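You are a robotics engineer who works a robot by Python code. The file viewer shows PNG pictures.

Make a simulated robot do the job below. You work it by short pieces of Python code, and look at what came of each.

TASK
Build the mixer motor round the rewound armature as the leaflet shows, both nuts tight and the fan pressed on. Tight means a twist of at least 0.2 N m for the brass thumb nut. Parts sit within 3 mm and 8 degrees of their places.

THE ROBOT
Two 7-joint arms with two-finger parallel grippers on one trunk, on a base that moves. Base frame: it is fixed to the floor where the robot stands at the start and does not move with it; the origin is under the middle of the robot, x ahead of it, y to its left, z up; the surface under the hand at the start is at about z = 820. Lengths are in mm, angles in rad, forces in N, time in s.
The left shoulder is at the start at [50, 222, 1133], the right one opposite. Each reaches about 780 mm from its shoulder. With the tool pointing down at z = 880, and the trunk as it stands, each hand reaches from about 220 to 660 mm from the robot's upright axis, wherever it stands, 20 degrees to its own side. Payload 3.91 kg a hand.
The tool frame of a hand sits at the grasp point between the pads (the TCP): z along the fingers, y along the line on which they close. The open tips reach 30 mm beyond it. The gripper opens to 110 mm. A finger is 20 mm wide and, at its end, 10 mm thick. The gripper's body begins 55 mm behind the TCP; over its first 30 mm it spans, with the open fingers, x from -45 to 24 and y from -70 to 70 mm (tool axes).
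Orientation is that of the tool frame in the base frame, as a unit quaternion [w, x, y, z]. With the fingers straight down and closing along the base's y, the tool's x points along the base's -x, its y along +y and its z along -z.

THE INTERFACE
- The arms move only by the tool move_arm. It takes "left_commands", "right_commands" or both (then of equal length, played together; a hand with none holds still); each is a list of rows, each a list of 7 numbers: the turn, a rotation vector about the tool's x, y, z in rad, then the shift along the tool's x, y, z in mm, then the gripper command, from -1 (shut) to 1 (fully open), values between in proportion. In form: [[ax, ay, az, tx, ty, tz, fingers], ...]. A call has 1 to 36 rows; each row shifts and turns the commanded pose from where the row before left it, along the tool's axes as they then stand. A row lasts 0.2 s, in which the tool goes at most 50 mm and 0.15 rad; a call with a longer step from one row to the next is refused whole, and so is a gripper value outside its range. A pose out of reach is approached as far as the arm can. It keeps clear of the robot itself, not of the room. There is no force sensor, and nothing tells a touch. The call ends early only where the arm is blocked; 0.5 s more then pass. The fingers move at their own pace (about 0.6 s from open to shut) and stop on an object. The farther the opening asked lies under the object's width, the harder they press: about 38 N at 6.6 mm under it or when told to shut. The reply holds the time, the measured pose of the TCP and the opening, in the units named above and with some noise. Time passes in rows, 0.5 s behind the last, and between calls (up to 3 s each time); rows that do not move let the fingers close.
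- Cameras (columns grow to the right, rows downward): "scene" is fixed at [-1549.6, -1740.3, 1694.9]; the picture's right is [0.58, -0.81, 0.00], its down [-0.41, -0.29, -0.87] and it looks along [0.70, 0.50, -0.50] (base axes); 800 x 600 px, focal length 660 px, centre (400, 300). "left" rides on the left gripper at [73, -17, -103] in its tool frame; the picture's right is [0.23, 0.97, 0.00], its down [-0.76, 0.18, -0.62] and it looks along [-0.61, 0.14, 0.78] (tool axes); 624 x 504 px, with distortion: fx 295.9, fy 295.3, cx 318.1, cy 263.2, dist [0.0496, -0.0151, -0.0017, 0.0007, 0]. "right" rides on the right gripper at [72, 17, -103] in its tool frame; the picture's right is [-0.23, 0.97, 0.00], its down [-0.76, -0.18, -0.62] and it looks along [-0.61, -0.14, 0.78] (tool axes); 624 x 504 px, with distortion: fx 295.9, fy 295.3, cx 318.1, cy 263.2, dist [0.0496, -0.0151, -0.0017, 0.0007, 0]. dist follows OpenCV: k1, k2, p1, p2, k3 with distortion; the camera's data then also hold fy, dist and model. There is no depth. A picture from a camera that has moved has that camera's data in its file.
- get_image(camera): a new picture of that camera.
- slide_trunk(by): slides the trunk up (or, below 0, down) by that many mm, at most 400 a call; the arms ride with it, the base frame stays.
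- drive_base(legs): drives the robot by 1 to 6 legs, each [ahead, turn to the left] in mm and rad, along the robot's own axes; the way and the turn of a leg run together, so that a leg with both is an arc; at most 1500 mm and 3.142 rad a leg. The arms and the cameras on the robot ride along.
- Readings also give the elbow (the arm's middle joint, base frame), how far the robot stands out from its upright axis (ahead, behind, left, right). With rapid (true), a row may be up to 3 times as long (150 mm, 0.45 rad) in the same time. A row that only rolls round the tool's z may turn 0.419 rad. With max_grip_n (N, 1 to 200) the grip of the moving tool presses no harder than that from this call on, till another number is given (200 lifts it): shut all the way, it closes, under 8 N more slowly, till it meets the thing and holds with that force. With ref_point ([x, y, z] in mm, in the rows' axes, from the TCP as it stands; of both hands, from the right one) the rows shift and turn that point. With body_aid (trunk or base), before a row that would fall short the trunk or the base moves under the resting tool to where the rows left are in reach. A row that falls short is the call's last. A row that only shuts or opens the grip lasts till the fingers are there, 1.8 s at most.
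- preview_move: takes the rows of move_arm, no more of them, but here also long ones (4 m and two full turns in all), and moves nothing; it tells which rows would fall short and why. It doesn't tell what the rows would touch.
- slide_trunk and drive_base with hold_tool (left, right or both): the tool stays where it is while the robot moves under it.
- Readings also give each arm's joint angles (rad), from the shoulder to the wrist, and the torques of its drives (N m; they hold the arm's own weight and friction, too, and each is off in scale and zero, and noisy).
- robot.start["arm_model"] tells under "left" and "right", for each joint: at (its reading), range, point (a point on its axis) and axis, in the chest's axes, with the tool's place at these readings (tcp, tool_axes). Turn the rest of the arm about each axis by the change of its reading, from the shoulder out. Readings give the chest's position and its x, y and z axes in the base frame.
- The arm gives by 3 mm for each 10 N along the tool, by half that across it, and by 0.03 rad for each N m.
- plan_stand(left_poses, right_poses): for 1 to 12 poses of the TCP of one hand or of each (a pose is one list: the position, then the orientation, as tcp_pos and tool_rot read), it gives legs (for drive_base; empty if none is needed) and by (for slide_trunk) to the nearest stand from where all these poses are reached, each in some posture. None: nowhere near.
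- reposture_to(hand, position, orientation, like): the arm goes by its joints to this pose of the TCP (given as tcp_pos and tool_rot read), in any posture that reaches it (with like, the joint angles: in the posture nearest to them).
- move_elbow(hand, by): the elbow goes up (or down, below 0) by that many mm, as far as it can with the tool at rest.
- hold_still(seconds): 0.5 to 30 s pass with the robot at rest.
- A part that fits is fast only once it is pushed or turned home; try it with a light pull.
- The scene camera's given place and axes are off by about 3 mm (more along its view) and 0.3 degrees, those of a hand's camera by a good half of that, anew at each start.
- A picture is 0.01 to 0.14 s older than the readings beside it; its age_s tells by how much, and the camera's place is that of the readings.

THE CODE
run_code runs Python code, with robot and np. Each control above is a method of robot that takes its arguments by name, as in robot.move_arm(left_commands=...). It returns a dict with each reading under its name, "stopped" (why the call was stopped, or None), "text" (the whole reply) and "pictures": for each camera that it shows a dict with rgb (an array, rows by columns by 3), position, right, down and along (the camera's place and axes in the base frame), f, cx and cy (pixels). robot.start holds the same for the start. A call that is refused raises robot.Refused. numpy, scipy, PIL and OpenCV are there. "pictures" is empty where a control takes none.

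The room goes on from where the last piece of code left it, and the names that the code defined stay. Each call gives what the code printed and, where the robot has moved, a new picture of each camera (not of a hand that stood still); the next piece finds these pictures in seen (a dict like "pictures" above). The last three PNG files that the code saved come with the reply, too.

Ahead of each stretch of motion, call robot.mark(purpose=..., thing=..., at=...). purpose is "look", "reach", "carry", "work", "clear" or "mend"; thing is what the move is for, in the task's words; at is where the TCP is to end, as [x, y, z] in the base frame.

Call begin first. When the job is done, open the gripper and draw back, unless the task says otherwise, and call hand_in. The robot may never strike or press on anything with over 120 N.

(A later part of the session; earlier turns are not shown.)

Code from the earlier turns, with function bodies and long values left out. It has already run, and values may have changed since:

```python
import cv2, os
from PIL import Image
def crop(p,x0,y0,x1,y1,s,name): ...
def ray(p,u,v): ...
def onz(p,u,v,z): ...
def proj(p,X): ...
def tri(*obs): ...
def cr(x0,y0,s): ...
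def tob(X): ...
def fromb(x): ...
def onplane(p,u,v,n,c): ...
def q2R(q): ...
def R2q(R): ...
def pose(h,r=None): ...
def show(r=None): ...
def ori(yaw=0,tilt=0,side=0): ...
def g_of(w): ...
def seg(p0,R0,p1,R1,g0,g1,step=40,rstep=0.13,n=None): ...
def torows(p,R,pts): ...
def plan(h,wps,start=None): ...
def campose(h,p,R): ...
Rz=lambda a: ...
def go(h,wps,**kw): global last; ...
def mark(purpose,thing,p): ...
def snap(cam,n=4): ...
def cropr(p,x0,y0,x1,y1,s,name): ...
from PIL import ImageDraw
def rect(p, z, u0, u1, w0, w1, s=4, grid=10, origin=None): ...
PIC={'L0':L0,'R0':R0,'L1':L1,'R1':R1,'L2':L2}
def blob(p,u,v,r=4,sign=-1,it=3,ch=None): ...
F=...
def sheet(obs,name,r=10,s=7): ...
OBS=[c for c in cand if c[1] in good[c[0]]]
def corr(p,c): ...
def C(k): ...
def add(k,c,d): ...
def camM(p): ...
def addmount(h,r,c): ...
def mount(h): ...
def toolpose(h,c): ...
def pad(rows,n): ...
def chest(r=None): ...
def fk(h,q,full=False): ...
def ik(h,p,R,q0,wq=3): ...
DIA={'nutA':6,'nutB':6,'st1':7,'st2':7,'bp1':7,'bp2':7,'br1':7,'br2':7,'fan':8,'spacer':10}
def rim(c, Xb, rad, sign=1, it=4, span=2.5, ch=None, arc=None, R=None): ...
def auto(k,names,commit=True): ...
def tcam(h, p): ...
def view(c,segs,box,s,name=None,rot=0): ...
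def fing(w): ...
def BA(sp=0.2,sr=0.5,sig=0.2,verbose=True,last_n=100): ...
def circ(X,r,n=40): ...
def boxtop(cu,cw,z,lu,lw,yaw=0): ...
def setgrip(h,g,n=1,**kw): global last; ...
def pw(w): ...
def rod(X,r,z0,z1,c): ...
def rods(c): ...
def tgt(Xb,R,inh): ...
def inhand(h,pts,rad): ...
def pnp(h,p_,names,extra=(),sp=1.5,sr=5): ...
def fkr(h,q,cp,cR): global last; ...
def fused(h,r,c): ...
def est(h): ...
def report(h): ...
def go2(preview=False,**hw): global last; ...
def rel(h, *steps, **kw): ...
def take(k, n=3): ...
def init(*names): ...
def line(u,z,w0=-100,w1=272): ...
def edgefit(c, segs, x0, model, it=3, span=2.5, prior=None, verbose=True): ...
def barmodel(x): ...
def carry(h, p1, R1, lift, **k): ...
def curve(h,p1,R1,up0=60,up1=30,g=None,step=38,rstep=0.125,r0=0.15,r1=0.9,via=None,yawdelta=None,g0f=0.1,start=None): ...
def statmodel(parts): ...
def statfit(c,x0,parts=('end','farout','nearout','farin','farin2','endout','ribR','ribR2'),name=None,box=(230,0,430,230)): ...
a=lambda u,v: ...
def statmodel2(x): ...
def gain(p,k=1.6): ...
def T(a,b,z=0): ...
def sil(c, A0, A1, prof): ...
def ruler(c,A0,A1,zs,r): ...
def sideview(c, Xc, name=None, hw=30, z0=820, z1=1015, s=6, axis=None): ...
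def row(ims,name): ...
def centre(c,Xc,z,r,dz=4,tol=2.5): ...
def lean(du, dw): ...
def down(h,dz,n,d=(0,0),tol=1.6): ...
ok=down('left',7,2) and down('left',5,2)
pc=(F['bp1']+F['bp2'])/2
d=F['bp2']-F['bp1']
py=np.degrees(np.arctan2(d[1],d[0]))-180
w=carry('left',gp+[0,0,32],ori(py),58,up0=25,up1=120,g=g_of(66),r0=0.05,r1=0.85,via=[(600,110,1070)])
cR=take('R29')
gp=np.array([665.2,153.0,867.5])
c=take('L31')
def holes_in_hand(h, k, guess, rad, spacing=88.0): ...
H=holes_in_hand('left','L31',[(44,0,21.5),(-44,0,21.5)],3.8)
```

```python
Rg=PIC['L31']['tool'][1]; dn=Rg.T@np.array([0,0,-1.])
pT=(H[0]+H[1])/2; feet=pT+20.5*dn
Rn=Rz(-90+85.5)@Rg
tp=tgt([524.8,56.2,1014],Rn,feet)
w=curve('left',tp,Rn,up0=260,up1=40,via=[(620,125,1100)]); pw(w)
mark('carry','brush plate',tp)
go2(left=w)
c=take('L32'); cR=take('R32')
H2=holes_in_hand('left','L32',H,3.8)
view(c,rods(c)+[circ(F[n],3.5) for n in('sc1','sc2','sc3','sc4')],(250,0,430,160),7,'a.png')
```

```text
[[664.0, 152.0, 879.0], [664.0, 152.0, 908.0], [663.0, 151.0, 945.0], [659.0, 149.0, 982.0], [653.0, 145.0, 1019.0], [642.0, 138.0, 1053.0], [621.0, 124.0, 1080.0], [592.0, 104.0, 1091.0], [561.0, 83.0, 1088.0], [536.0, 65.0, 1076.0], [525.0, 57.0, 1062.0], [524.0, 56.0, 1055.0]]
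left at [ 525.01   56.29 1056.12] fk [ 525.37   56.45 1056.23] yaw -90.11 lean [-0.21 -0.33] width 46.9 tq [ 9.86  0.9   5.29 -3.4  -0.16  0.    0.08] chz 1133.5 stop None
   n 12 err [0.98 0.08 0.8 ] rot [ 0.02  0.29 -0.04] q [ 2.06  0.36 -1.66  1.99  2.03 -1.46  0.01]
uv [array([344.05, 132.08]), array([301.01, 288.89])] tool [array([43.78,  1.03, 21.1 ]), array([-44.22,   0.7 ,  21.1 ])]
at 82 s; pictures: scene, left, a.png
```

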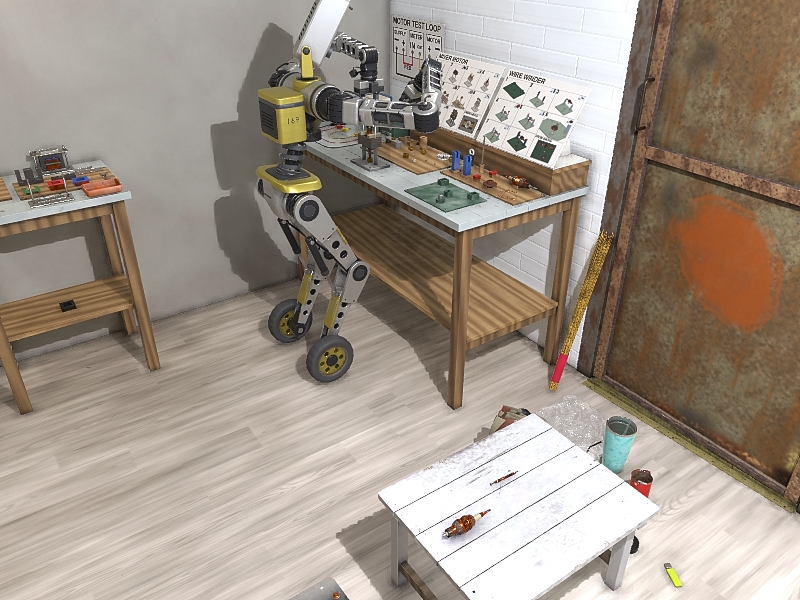

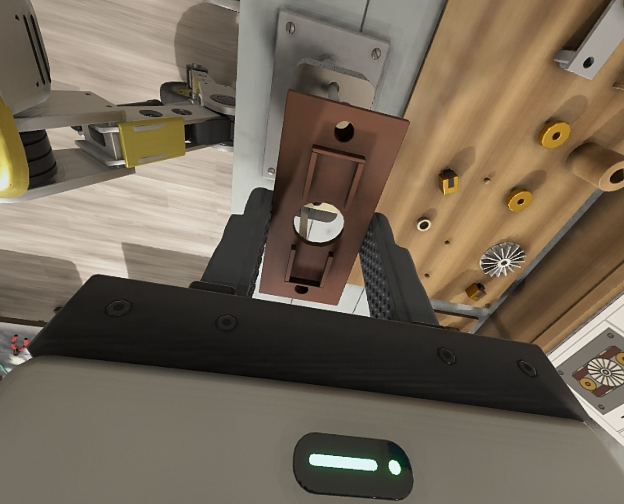

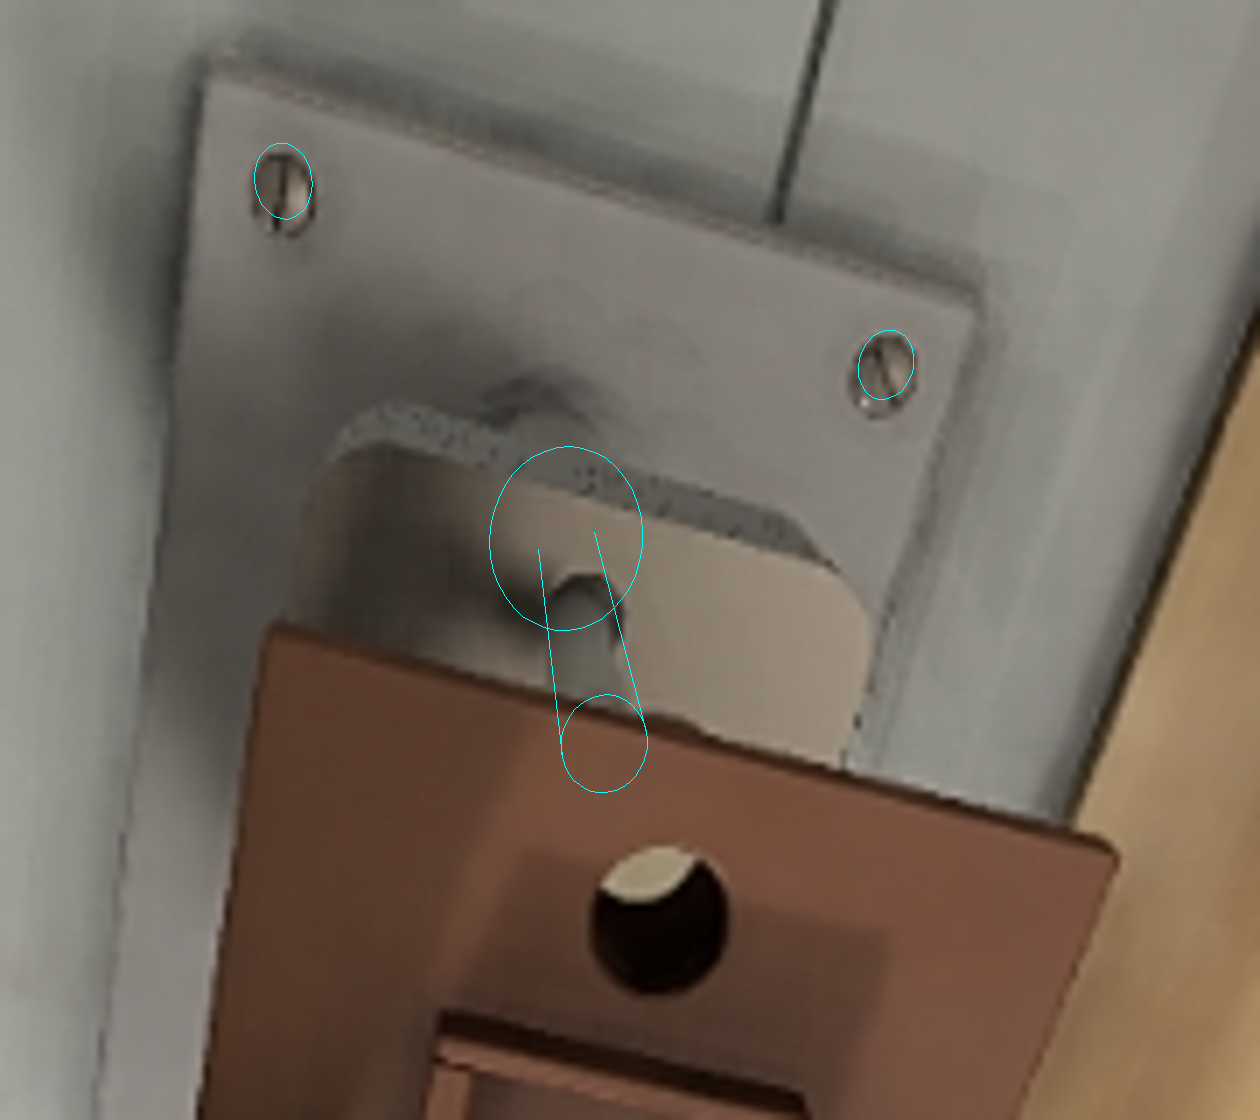

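```python
for n in ('sc1','sc2','sc3','sc4'): DIA[n]=7.8
F['topL']=np.array([523.8,101.5,1001.]);F['topR']=np.array([523.8,13.5,1001.])
def reg(k,names):
    # camera of picture k, shifted to fit the mapped features
    h='left' if k[0]=='L' else 'right'; return pnp(h,PIC[k],names,sp=1.5,sr=2.5)
VIS={'L12':['nutA','nutB','spacer','bp1','fan','sc4','sc1'],'L13':['nutA','nutB','spacer','bp1','fan','sc4','sc1'],'L17':['nutA','nutB','bp1','bp2','br1','fan','sc2','sc4'],'L18':['nutA','nutB','bp1','bp2','br1','fan','sc2','sc4'],'L32':['nutA','nutB','spacer','br1','fan','sc2','sc4','sc1'],'L25':['spacer','fan'],'L26':['spacer','fan','sc4'],'L27':['fan','sc4'],'L31':['br1','sc4']}
o=[]
for k,names in VIS.items():
    cc=reg(k,[n for n in names if n[:2]!='sc'])
    for n in names: o.append((k,n,*rim(cc,F[n],DIA[n]/2,span=2.0)[0]))
    for n in {'L12':['topL'],'L13':['topL'],'L25':['topL','topR'],'L26':['topR']}.get(k,[]):
        u,v=proj(cc,fromb(F[n]))[0]; o.append((k,n,*blob(PIC[k],u,v,r=7 if k<'L2' else 4.5,sign=1)))
sheet(o,'a.png',r=10,s=6)
```

```text
pnp shift uwz [-0.04  1.3  -0.36] rot mrad [1.3  0.83 0.75] res [ 0.1 -0.  -0.   0.   0.1 -0.1 -0.1  0.  -0.   0.1]
pnp shift uwz [-0.59  1.67 -0.1 ] rot mrad [0.89 0.47 0.93] res [ 0.1 -0.1 -0.1  0.1  0.1 -0.2 -0.   0.  -0.   0.1]
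pnp shift uwz [-0.19  0.73  0.21] rot mrad [-0.39  0.71  0.37] res [ 0.2 -0.1 -0.  -0.  -0.  -0.  -0.   0.1  0.1 -0.1 -0.1  0.2]
pnp shift uwz [-0.21  0.58 -0.33] rot mrad [ 0.82  0.23 -0.04] res [ 0.   0.2 -0.  -0.1 -0.  -0.  -0.   0.   0.1 -0.   0.  -0. ]
pnp shift uwz [-0.11  1.02 -0.2 ] rot mrad [0.55 0.02 0.82] res [-0.1  0.   0.  -0.   0.  -0.1  0.  -0.  -0.   0.1]
pnp shift uwz [-0.99  0.48  0.02] rot mrad [0.07 0.13 0.26] res [ 0.1 -0.1 -0.   0.1]
pnp shift uwz [-0.37 -0.81 -0.22] rot mrad [ 0.65  0.12 -0.67] res [-0.1 -0.   0.1  0. ]
pnp shift uwz [-0.46 -0.19 -0.66] rot mrad [ 0.94 -0.05  0.35] res [-0. -0.]
pnp shift uwz [ 0.42  0.67 -0.12] rot mrad [ 0.19  0.28 -0.09] res [ 0. -0.]
at 82 s; pictures: a.png
```

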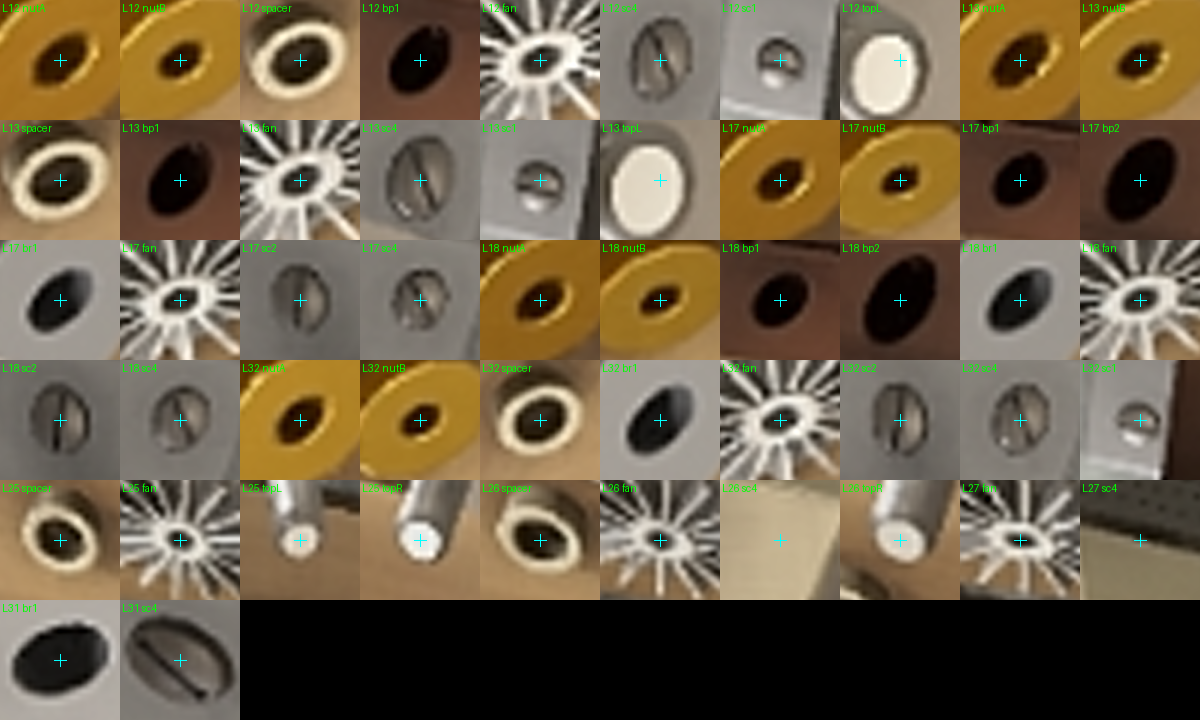

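```python
for k,n,u,v in o:
    if (k,n) in (('L26','sc4'),('L27','sc4'),('L27','fan'),('L32','sc1')): continue
    if n=='topL' and k in('L12','L13'): u,v=blob(PIC[k],u-2.3,v+2,r=9,sign=1)
    OBS[:]=[x for x in OBS if not(x[0]==k and x[1]==n)]+[(k,n,u,v)]
import time; t0=time.time()
BA(sp=0.6,sr=1.3,sig=0.2,last_n=1,verbose=['topL','topR','shL','shR','bush','sc1','sc2','sc3','sc4','nutA','nutB','fan','spacer','br1','br2']); print(time.time()-t0)
def holes_now(h,k,names,Hs):
    cc=reg(k,names); tc=tcam(h,PIC[k]); M=camM(cc)@camM(tc).T
    return cc,[tob(cc['position']+M@(x-tc['position'])) for x in Hs]
H=holes_in_hand('left','L31',[(44,0,21.5),(-44,0,21.5)],3.8)
cc,hh=holes_now('left','L32',['nutA','nutB','spacer','br1','fan','sc2','sc4'],H+[x+20.5*dn for x in H]); print(hh)
view(cc,rods(cc)+[circ(F[n],3.5) for n in('sc1','sc2','sc3','sc4')],(280,30,400,140),9,'a.png')
view(cR,rods(cR)+[circ(x,3.8) for x in hh],(300,160,420,320),7,'b.png',180)
```

```text
br1 [732.64 152.33 855.26] sd [0.27 0.27 0.41]
br2 [738.93 239.78 855.29] sd [0.32 0.31 0.47]
bush [523.46  56.74 846.6 ] sd [0.27 0.29 0.54]
fan [811.21 -61.73 839.  ] sd [0.43 0.35 0.57]
nutA [759.41  95.2  841.28] sd [0.28 0.28 0.43]
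nutB [772.15  24.65 841.17] sd [0.29 0.29 0.45]
sc1 [484.33  -6.63 831.88] sd [0.26 0.28 0.53]
sc2 [484.92 120.51 831.68] sd [0.27 0.27 0.51]
sc3 [561.95  -7.08 831.79] sd [0.26 0.27 0.54]
sc4 [562.56 120.08 831.5 ] sd [0.24 0.25 0.46]
shL [523.49 101.46 902.46] sd [0.26 0.29 0.63]
shR [523.42  13.09 902.94] sd [0.26 0.26 0.48]
spacer [681.77 -31.78 835.63] sd [0.26 0.25 0.44]
topL [ 523.76  100.21 1002.  ] sd [0.3  0.28 0.93]
topR [ 524.17   12.64 1000.41] sd [1.22 0.38 1.86]
calL [-0.34 -0.58 -1.99  1.73  1.05  0.46] [0.23 0.28 0.39 0.91 0.84 0.91]
calR [ 0.72 -3.35 -1.58  0.14 -0.03 -1.3 ] [0.34 0.27 0.44 1.04 1.01 0.99]
R9 d [-0.03 -0.03 -1.22 -0.92 -0.17 -0.88] rms 0.24 [('c1nm', [-0.7, 0.1])]
fingers [ 0.3  1.7 -0.4  0.6  0.7  0.4 -1.  -0.3  3.4 -0.3 -3.7  0.   2.6  0.4 -0.8 -0.2]
20.393972873687744
uv [array([343.65, 131.31]), array([301.07, 288.87])] tool [array([44.45,  0.22, 20.57]), array([-43.55,   0.24,  20.57])]
pnp shift uwz [ 0.07  0.35 -0.02] rot mrad [ 0.24 -0.41  0.4 ] res [-0.1  0.1  0.1 -0.   0.1 -0.  -0.   0.1  0.1 -0.  -0.1 -0.   0.  -0. ]
[array([ 525.29,  101.  , 1035.27]), array([ 525.1 ,   13.  , 1035.75]), array([ 525.18,  101.01, 1014.77]), array([ 524.99,   13.02, 1015.25])]
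at 82 s; pictures: a.png, b.png
```

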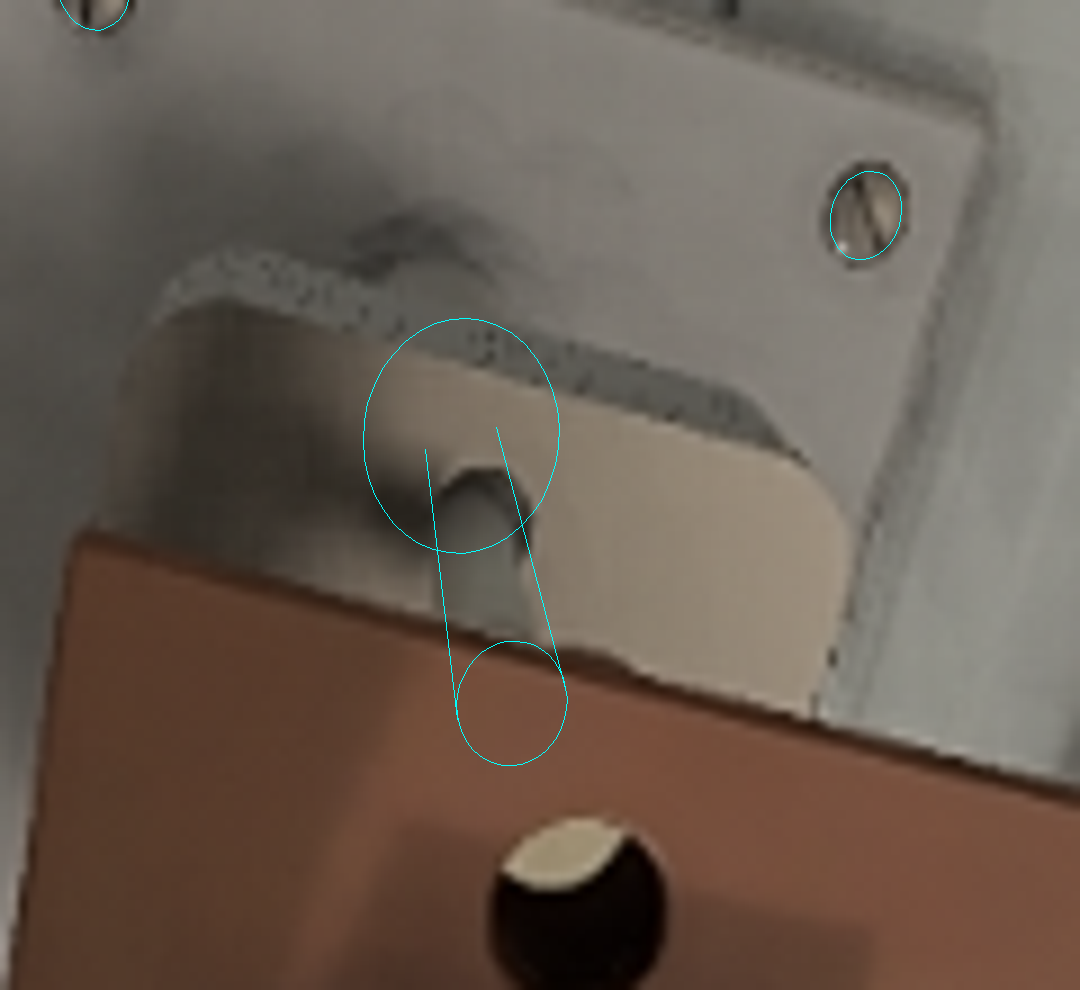

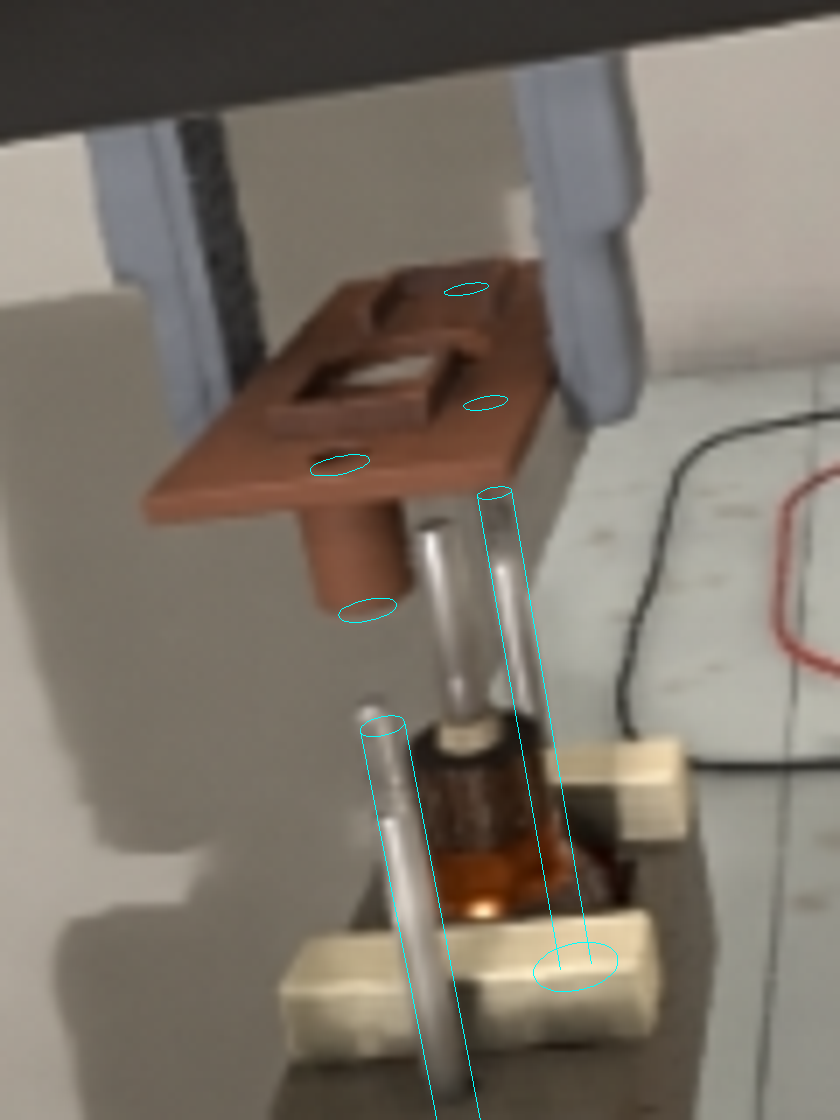

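```python
MC=np.array([523.5,56.7,0]); MY=89.73
rel('left',((-1.6,-0.4,-7),1),((0,0,-4),1))
take('L33'); cc,hh=holes_now('left','L33',['nutA','nutB','spacer','br1','fan','sc2','sc4'],[x+20.5*dn for x in H]); print(hh, MC-np.mean(hh,0))
cR=take('R33'); print(centre(cR,(523.25,12.75),975,3),centre(cR,(523.25,12.75),1012,7,dz=2))
```

```text
left at [ 523.81   56.56 1044.94] fk [ 523.83   56.78 1044.64] yaw -90.18 lean [-0.19 -0.28] width 46.9 tq [10.03  0.52  6.09 -3.26 -0.24 -0.03  0.19] chz 1133.5 stop None
   n 2 err [ 0.39  0.66 -0.18] rot [ 0.05 -0.02 -0.08] q [ 2.04  0.36 -1.68  2.01  2.   -1.44  0.03]
pnp shift uwz [-0.01  0.43 -0.23] rot mrad [ 0.1   0.21 -0.76] res [ 0.1 -0.1 -0.1  0.   0.1 -0.  -0.   0.1  0.   0.  -0.  -0.1  0.   0.1]
[array([ 523.99,  101.38, 1003.42]), array([ 523.79,   13.38, 1003.84])] [   -0.39    -0.68 -1003.63]
(np.float64(0.39999999999997193), np.float64(5.799999999999979), array([0.95, 0.3 , 0.  ])) (np.float64(1.100000000000179), np.float64(13.200000000000188), array([0.95, 0.3 , 0.  ]))
at 82 s; pictures: scene, left
```

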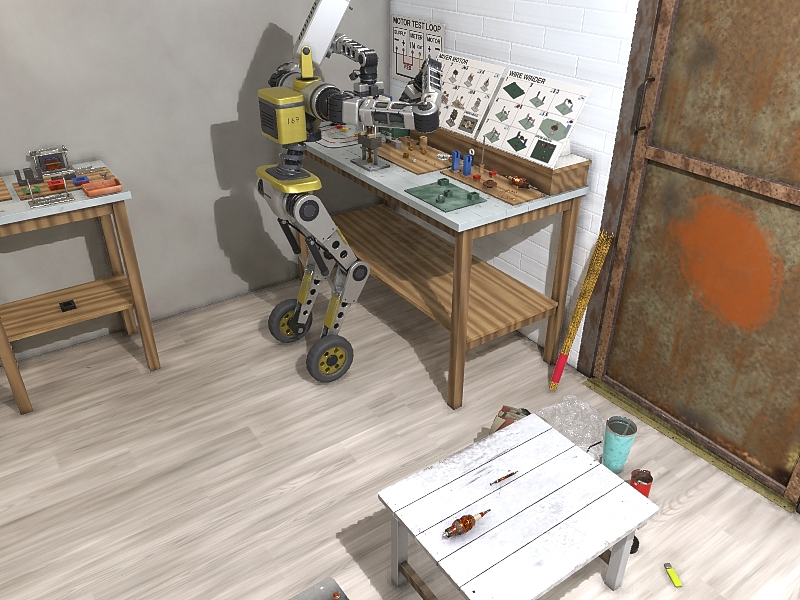

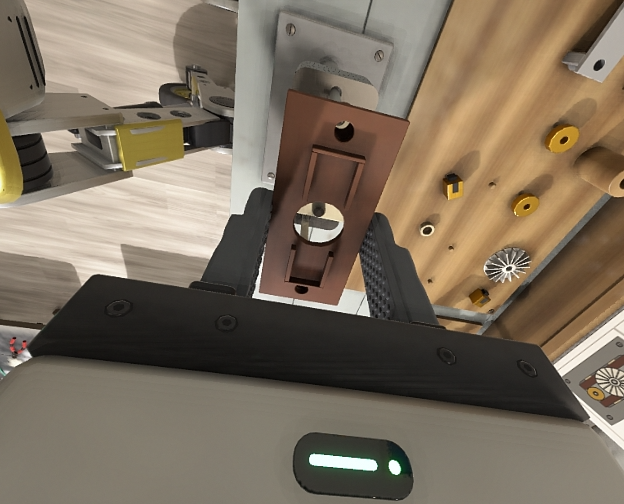

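```python
rel('left',((-0.45,-0.7,-0.5),1),((0,0,-7),2))
z=tob(est('left')[0])[2]; ok=z<1039
ok=ok and down('left',34,4) and down('left',12,3) and down('left',8,2) and down('left',6,2)
print(ok)
c=take('L34'); cR=take('R34'); holes_in_hand('left','L34',H,3.8)
cropr(PIC['R34'],300,120,400,240,9,'b.png')
```

```text
left at [ 523.07   55.21 1037.66] fk [ 523.06   55.18 1037.65] yaw -90.13 lean [-0.16 -0.32] width 46.9 tq [10.4   1.49  5.17 -3.39 -0.08 -0.06  0.03] chz 1133.5 stop None
   n 3 err [-0.3  -0.65  0.22] rot [-0.04 -0.03  0.05] q [ 2.03  0.35 -1.69  2.02  1.99 -1.43  0.04]
left at [ 523.39   55.45 1003.62] fk [ 523.1    55.39 1003.47] yaw -90.11 lean [-0.2 -0.3] width 46.9 tq [ 9.47  0.83  5.22 -2.06 -0.22  0.06  0.14] chz 1133.5 stop None
   n 4 err [ 0.34  0.25 -0.04] rot [0.02 0.05 0.03] q [ 1.97  0.35 -1.74  2.05  1.9  -1.37  0.07]
left at [523.14  55.13 991.37] fk [523.18  55.43 991.08] yaw -90.15 lean [-0.17 -0.28] width 46.9 tq [ 9.89  0.63  5.68 -2.33 -0.19  0.05  0.08] chz 1133.5 stop None
   n 3 err [-0.25 -0.32 -0.26] rot [ 0.02 -0.03 -0.05] q [ 1.95  0.34 -1.76  2.06  1.87 -1.35  0.08]
left at [523.31  55.47 983.89] fk [523.3   55.42 983.56] yaw -90.20 lean [-0.21 -0.28] width 46.9 tq [ 9.99  1.61  5.32 -2.5  -0.21  0.05  0.07] chz 1133.5 stop None
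   n 2 err [0.18 0.35 0.52] rot [-0.01  0.03 -0.05] q [ 1.95  0.34 -1.79  2.06  1.86 -1.32  0.08]
left at [522.78  55.2  978.82] fk [522.85  55.77 978.44] yaw -90.21 lean [-0.18 -0.26] width 46.9 tq [ 8.86  0.44  4.06 -2.19 -0.16  0.    0.17] chz 1133.7 stop None
   n 2 err [-0.54 -0.27  0.94] rot [ 0.02 -0.03 -0.  ] q [ 1.94  0.33 -1.8   2.07  1.84 -1.32  0.08]
True
uv [array([343.46, 131.54]), array([300.78, 290.26])] tool [array([44.82,  0.04, 19.07]), array([-43.18,   0.16,  19.07])]
at 87 s; pictures: scene, left, b.png
```

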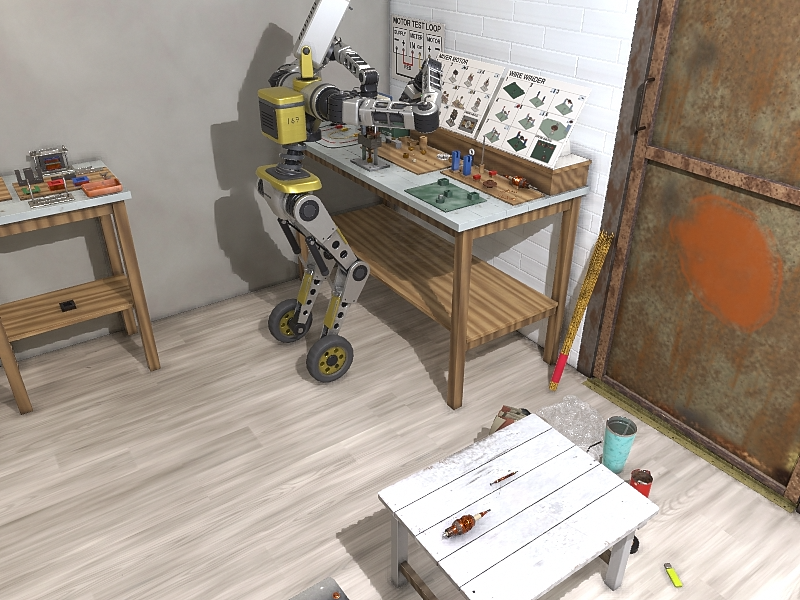

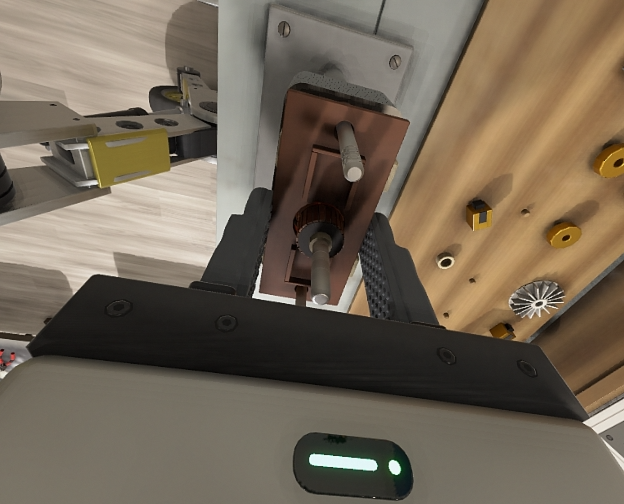

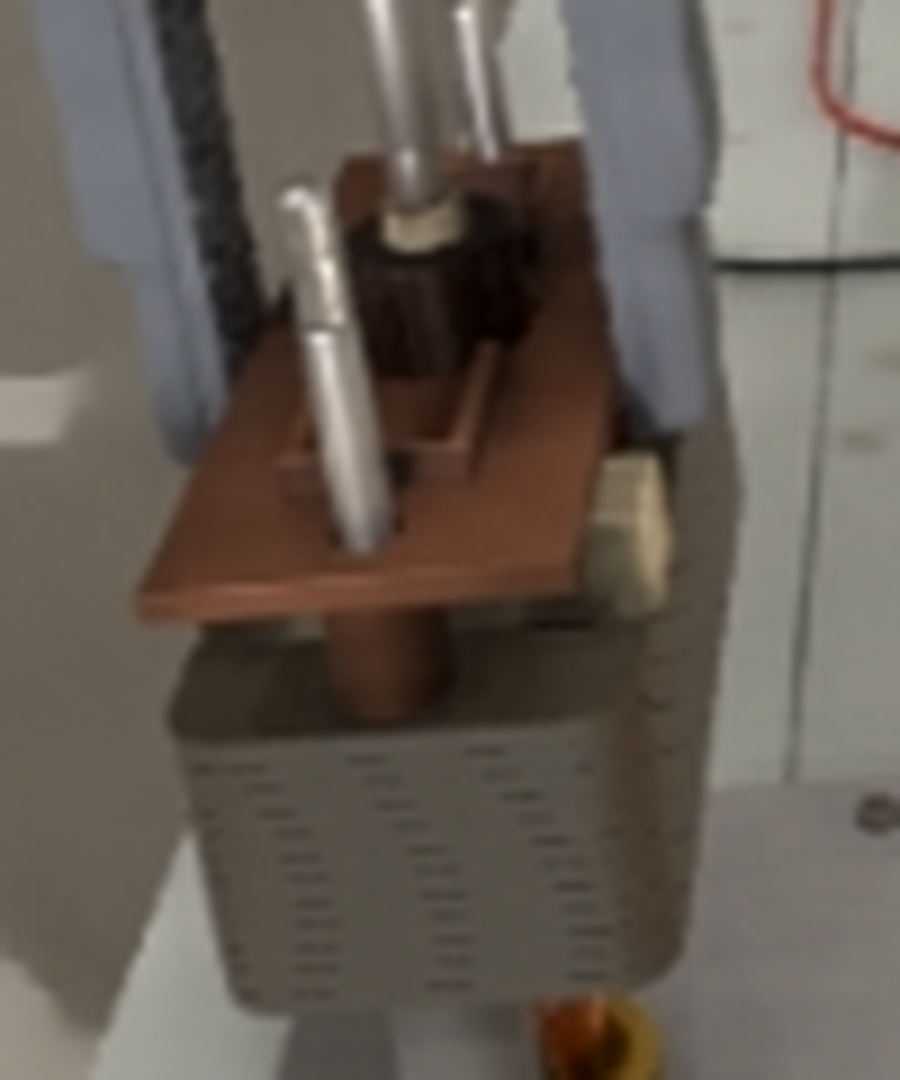

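```python
row([rect(gain(C(k),1.2),843,665,700,8,48,12,5) for k in ('R4','R8','L34')],'a.png')
row([rect(gain(C(k),1.2),843,792,830,-142,-102,12,5) for k in ('R3','L22','L23')],'b.png')
```

```text
at 87 s; pictures: a.png, b.png
```

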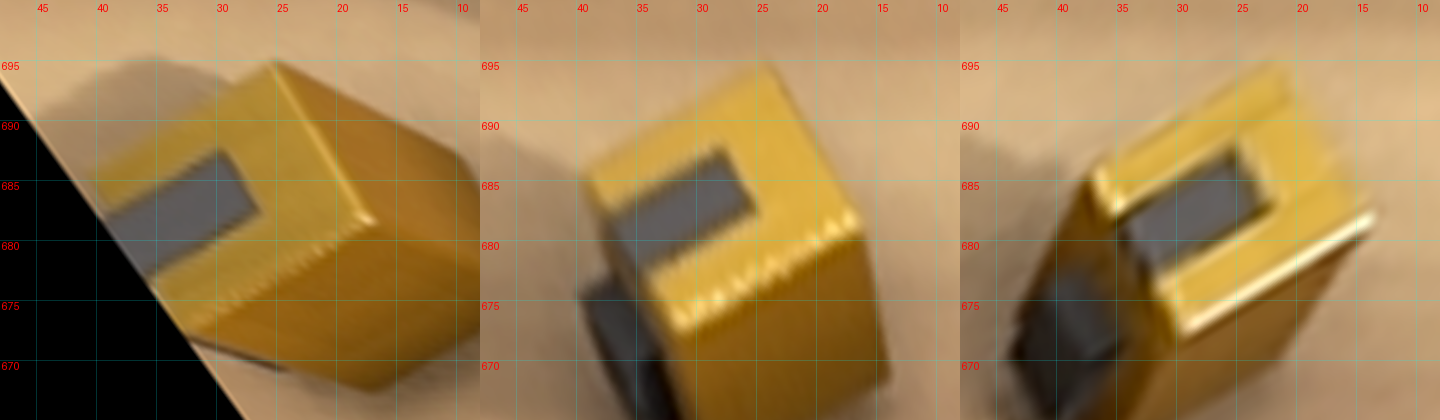

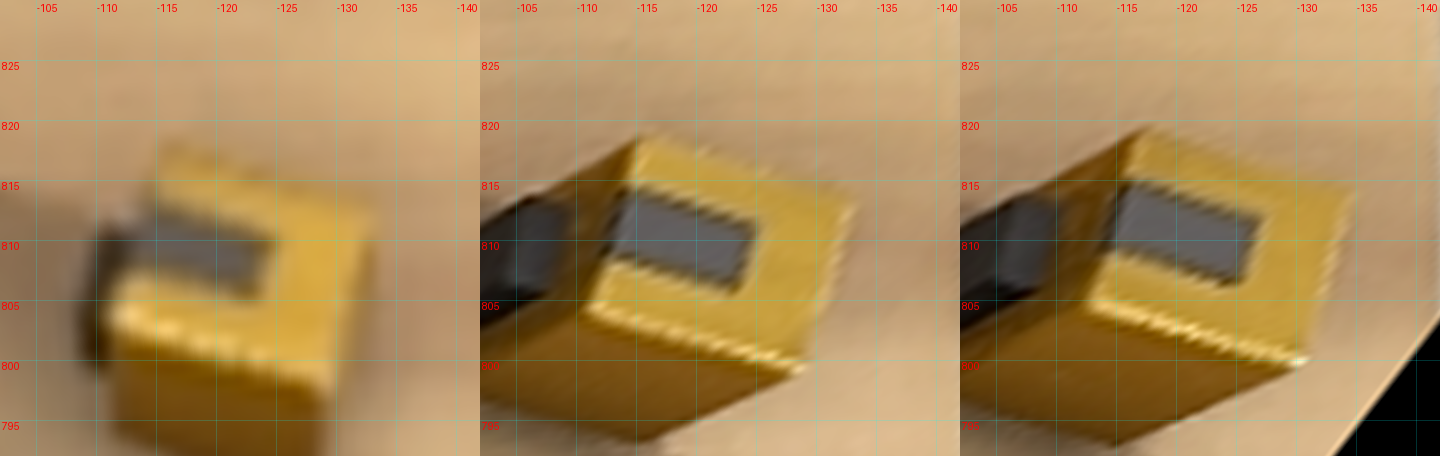

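```python
mark('clear','brush plate',(523,55,1045))
setgrip('left',g_of(62))
bc=(F['br1']+F['br2'])/2; d=F['br2']-F['br1']; by=np.degrees(np.arctan2(d[1],d[0]))-180; print(bc,by)
wl=carry('left',[bc[0],bc[1],925],ori(by),66,up0=20,up1=80,g=g_of(44),via=[(620,150,1060)],g0f=0.3)
b2=np.array([808.2,-121.7,844.5])
wr=curve('right',[b2[0],b2[1],892],ori(74),up0=0,up1=130,g=g_of(32),r0=0.0,r1=0.8,step=26)
pw(wl);pw(wr)
mark('reach','first brush (right hand); left hand on to the bridge',[b2[0],b2[1],892])
go2(left=wl,right=wr)
c=take('R35'); take('L35')
row([rect(gain(c,1.2),844.5,792,830,-142,-102,16,5)],'a.png')
```

```text
width 61.6 at [523.45  54.99 977.27] tq [ 9.86  0.65  4.71 -2.52 -0.27 -0.06  0.26]
[735.78 196.05 855.27] -94.11453071640587
[[523.0, 55.0, 985.0], [523.0, 55.0, 997.0], [523.0, 55.0, 1011.0], [523.0, 55.0, 1027.0], [523.0, 55.0, 1043.0], [540.0, 70.0, 1053.0], [570.0, 94.0, 1052.0], [600.0, 117.0, 1046.0], [630.0, 137.0, 1036.0], [660.0, 156.0, 1022.0], [689.0, 173.0, 1004.0], [714.0, 186.0, 980.0], [731.0, 194.0, 951.0], [735.0, 196.0, 932.0], [736.0, 196.0, 925.0]]
[[596.0, -114.0, 1074.0], [614.0, -115.0, 1069.0], [637.0, -116.0, 1061.0], [659.0, -116.0, 1052.0], [681.0, -117.0, 1042.0], [702.0, -118.0, 1031.0], [723.0, -119.0, 1018.0], [743.0, -119.0, 1005.0], [761.0, -120.0, 989.0], [778.0, -121.0, 971.0], [791.0, -121.0, 952.0], [802.0, -121.0, 930.0], [807.0, -122.0, 909.0], [808.0, -122.0, 896.0], [808.0, -122.0, 892.0]]
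left at [735.28 195.57 925.64] fk [735.07 194.78 925.66] yaw -94.39 lean [ 0.08 -0.04] width 43.6 tq [14.06  0.35  6.05 -1.5  -0.26  0.02  0.1 ] chz 1138.3 stop None
   n 15 err [-0.5  -0.48  0.64] rot [-0.04 -0.08 -0.28] q [ 1.68  0.52 -1.83  1.36  1.71 -1.4  -0.83]
right at [ 808.48 -122.61  892.35] fk [ 808.41 -123.64  892.11] yaw 73.97 lean [-0.01  0.02] width 32.8 tq [16.2   0.85  2.98  0.52 -0.09  0.02  0.02] chz 1138.3 stop None
   n 15 err [ 0.28 -0.91  0.35] rot [ 0.02  0.01 -0.03] q [ 1.45  0.28 -1.52  0.8   1.48 -1.5  -0.77]
at 91 s; pictures: scene, right, left, a.png
```

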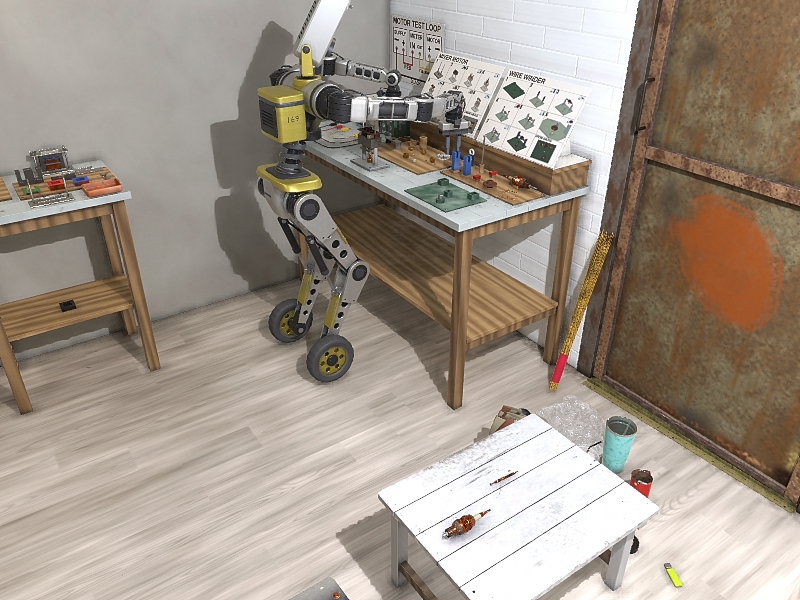

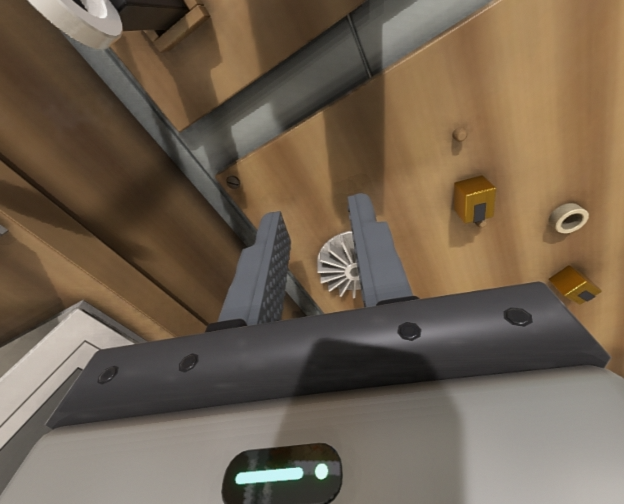

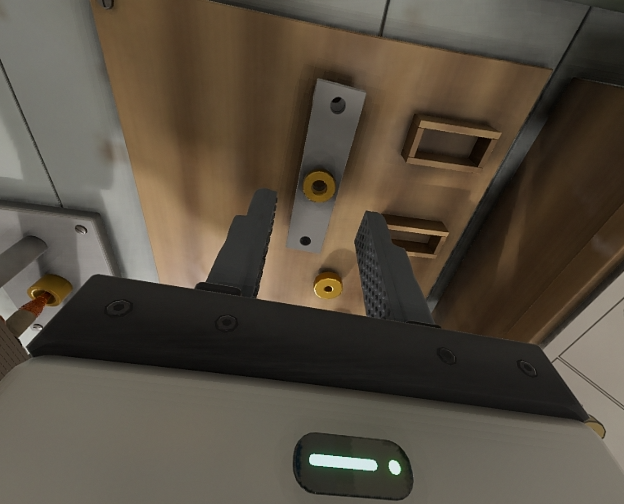

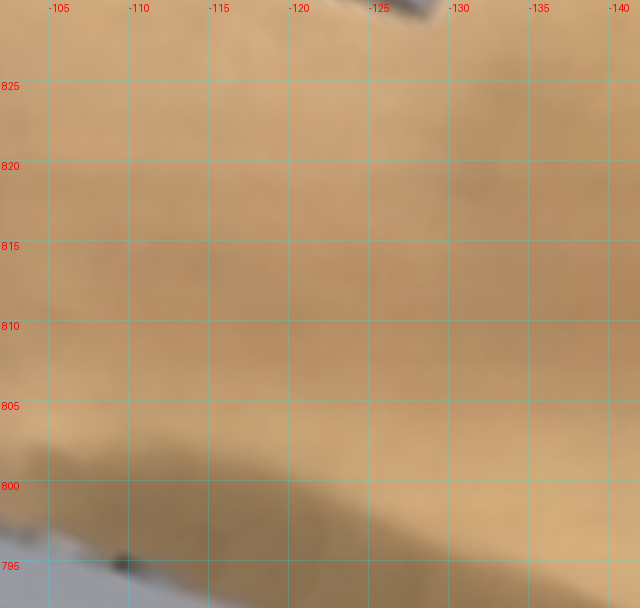

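```python
rect(gain(c,1.1),844.5,660,850,-150,50,5,10).save('a.png')
print(tob(onz(c,476,205,844.5)))
import glob
fs=sorted(glob.glob('pics/*_scene.png')); print(fs[-4:])
ims=[Image.open(f).crop((380,125,480,180)).resize((700,385),Image.BICUBIC) for f in fs[-4:]]
im=Image.new('RGB',(1400,770))
for i,t in enumerate(ims): im.paste(t,((i%2)*700,(i//2)*385))
im.save('b.png')
```

```text
[731.77 -78.14 844.5 ]
['pics/425_scene.png', 'pics/437_scene.png', 'pics/478_scene.png', 'pics/496_scene.png']
at 91 s; pictures: a.png, b.png
```

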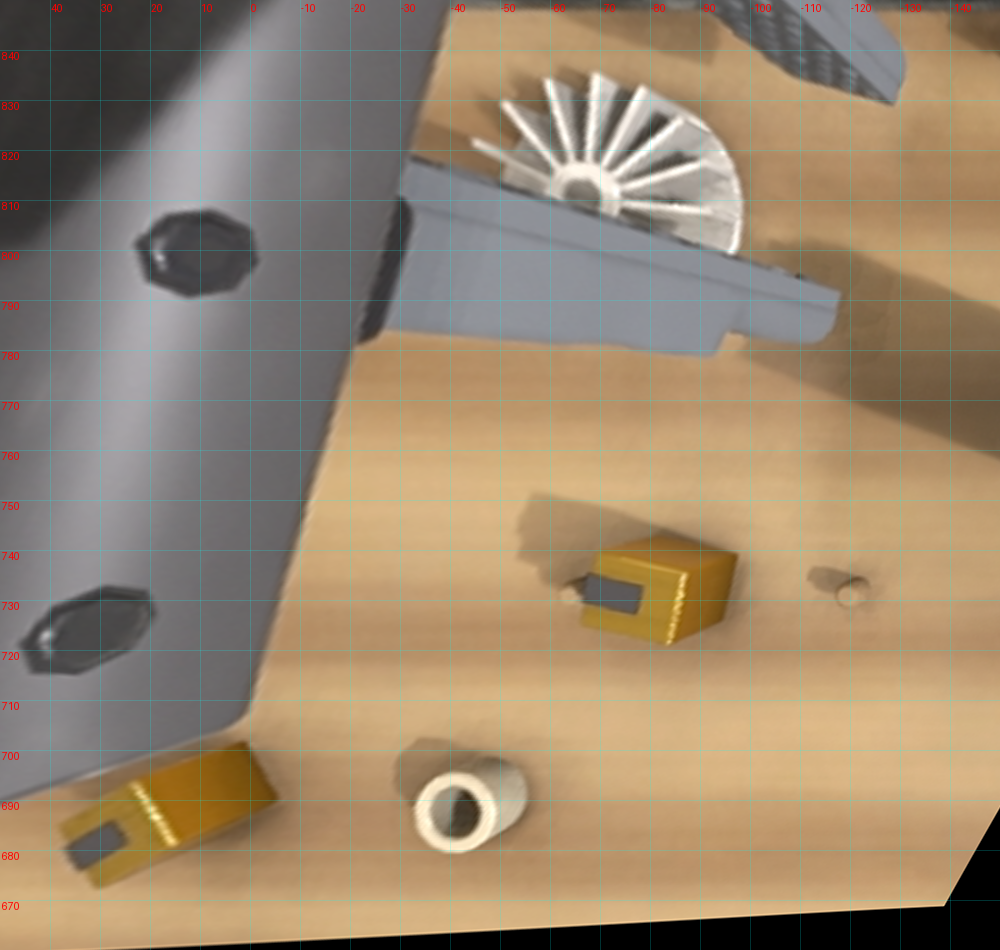

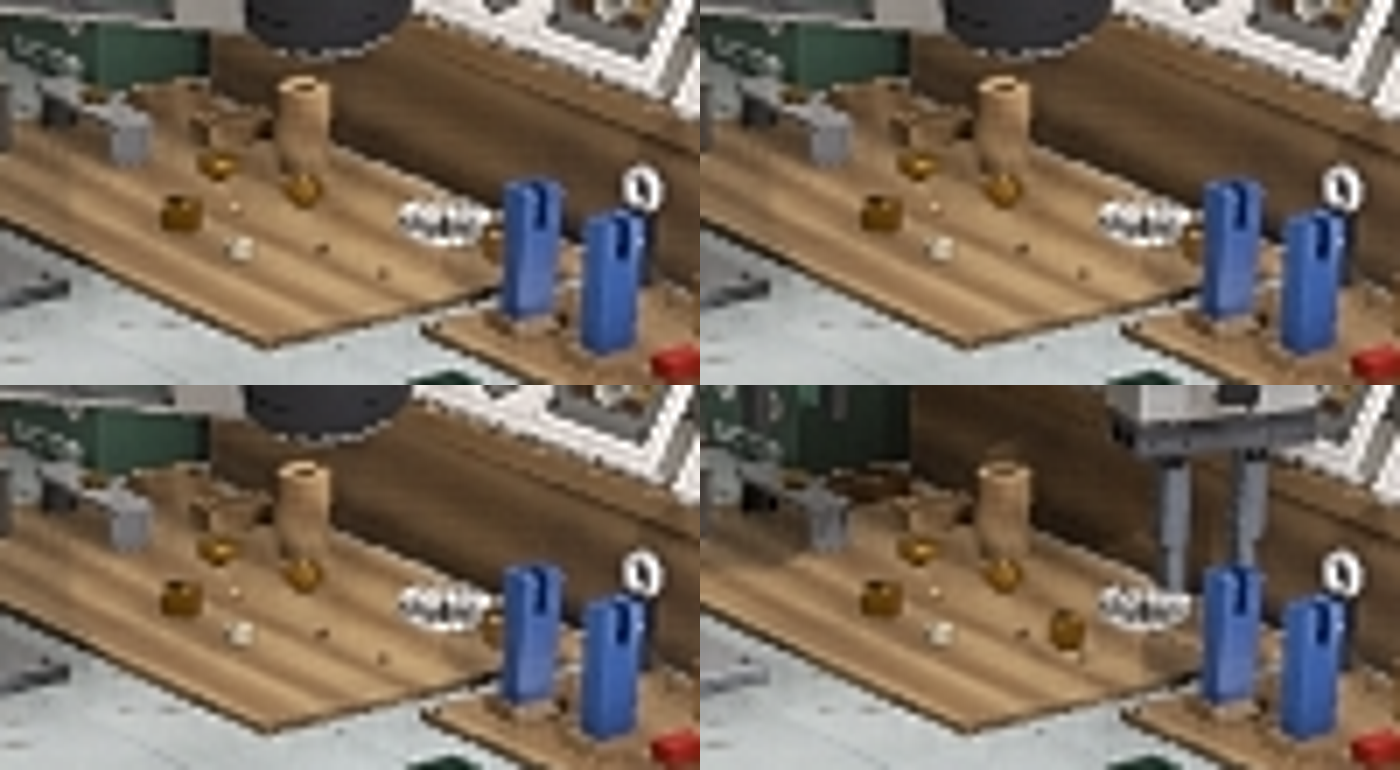

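```python
b2=np.array([730.7,-76.5,844.5])
mark('reach','first brush, at its new place',[b2[0],b2[1],863.5])
go2(right=curve('right',[b2[0],b2[1],882],ori(77),up0=3,up1=15,step=30))
c=take('R36')
def brushmodel(x):
    # bench: centre u, w, top z, yaw of the carbon's direction
    T=lambda a,b,z=0:fromb(np.array([x[0],x[1],x[2]+z])+Rz(x[3])@np.array([a,b,0.]))
    return [(T(-1.5,3),T(8.5,3)),(T(-1.5,-3),T(8.5,-3)),(T(-2,-2.5),T(-2,2.5))]
rect(gain(c,1.2),844.5,712,750,-100,-55,18,5).save('a.png')
```

```text
right at [730.39 -75.49 881.8 ] fk [729.82 -76.17 881.8 ] yaw 76.72 lean [0.04 0.1 ] width 32.8 tq [14.71  0.47  4.49  0.28 -0.08  0.06 -0.05] chz 1138.3 stop None
   n 6 err [-0.31  1.01 -0.2 ] rot [ 0.1  -0.04 -0.28] q [ 1.4   0.42 -1.52  1.32  1.43 -1.51 -0.44]
at 93 s; pictures: scene, right, a.png
```

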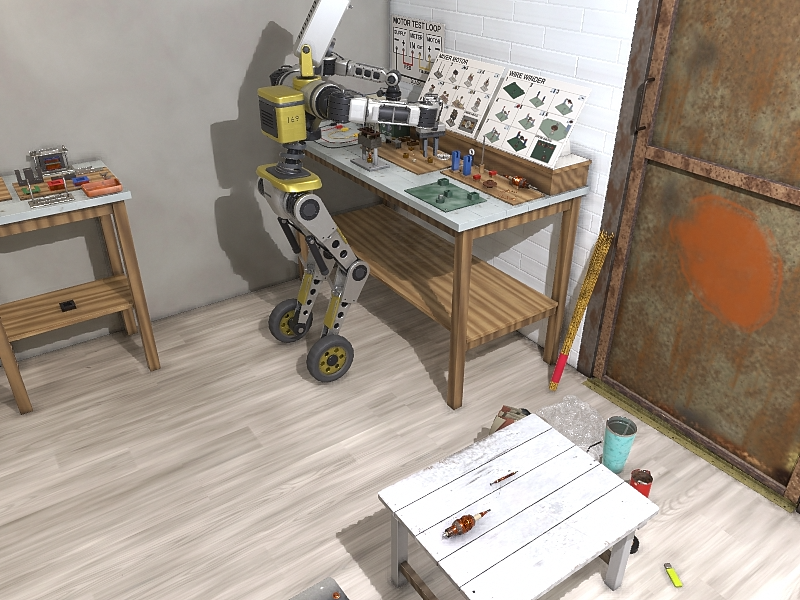

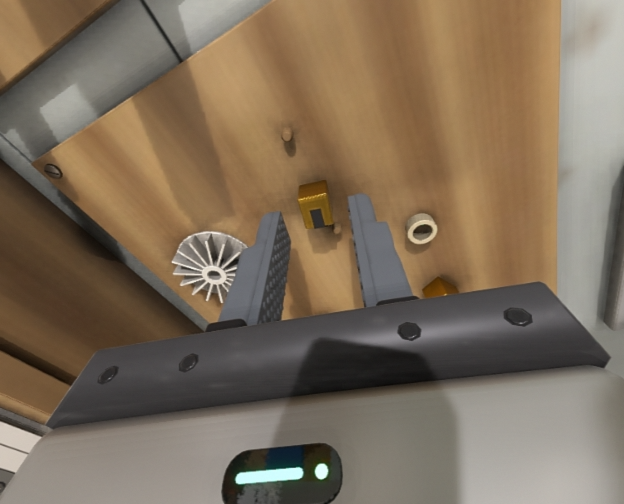

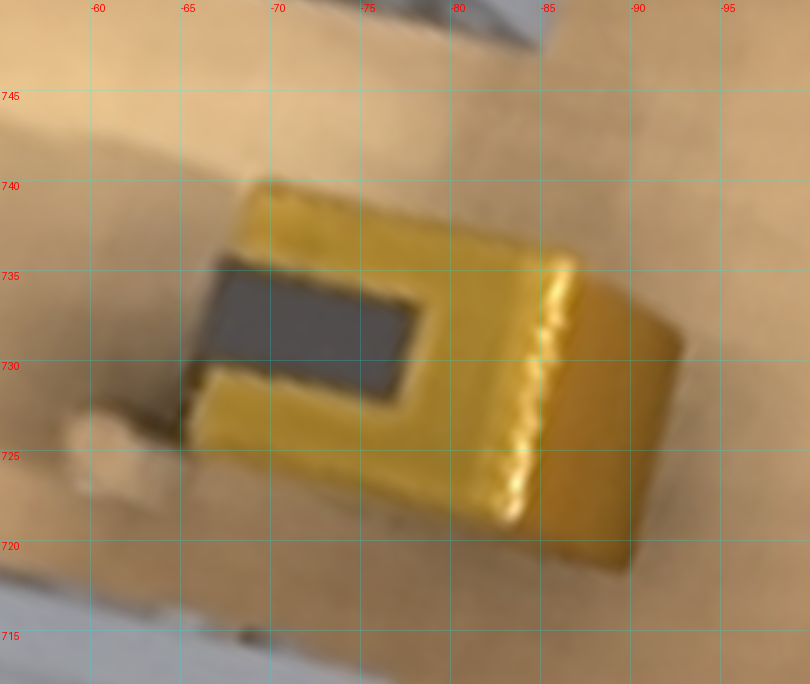

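```python
rel('right',((0.1,-0.7,-12),1),((0,0,-6),1))
setgrip('right',-1)
c=take('R37'); tc=tcam('right',PIC['R37'])
def rect_tool(tc,z,x0,x1,y0,y1,s=16,grid=5):
    xs=x1-(np.arange(int((x1-x0)*s))+.5)/s; ys=y0+(np.arange(int((y1-y0)*s))+.5)/s; XX,YY=np.meshgrid(xs,ys,indexing='ij')
    q=proj(tc,np.stack([XX,YY,XX*0+z],-1).reshape(-1,3)).reshape(*XX.shape,2).astype(np.float32)
    im=Image.fromarray(cv2.remap(tc['rgb'],q[...,0],q[...,1],cv2.INTER_CUBIC)); d=ImageDraw.Draw(im,'RGBA')
    for x in np.arange(np.ceil(x0/grid)*grid,x1,grid): d.line([(0,(x1-x)*s),(im.width,(x1-x)*s)],fill=(0,255,255,60)); d.text((2,(x1-x)*s),str(int(x)),fill='red')
    for y in np.arange(np.ceil(y0/grid)*grid,y1,grid): d.line([((y-y0)*s,0),((y-y0)*s,im.height)],fill=(0,255,255,60)); d.text(((y-y0)*s+1,2),str(int(y)),fill='red')
    return im
zt=c['tool'][0][2]-844.5; print(zt)
rect_tool(gain(tc,1.2),zt,-20,22,-16,16,20).save('a.png')
```

```text
right at [731.39 -76.19 864.73] fk [731.56 -76.08 864.55] yaw 76.79 lean [-0.01  0.18] width 32.8 tq [14.16  0.95  4.47  0.8  -0.15  0.03  0.03] chz 1137.6 stop None
   n 2 err [0.91 0.01 0.94] rot [0.07 0.04 0.07] q [ 1.39  0.41 -1.56  1.29  1.43 -1.46 -0.45]
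width 15.0 at [731.29 -76.07 864.27] tq [14.36  0.36  4.47  0.57 -0.13 -0.01  0.05]
19.773075391813563
at 94 s; pictures: scene, right, a.png
```

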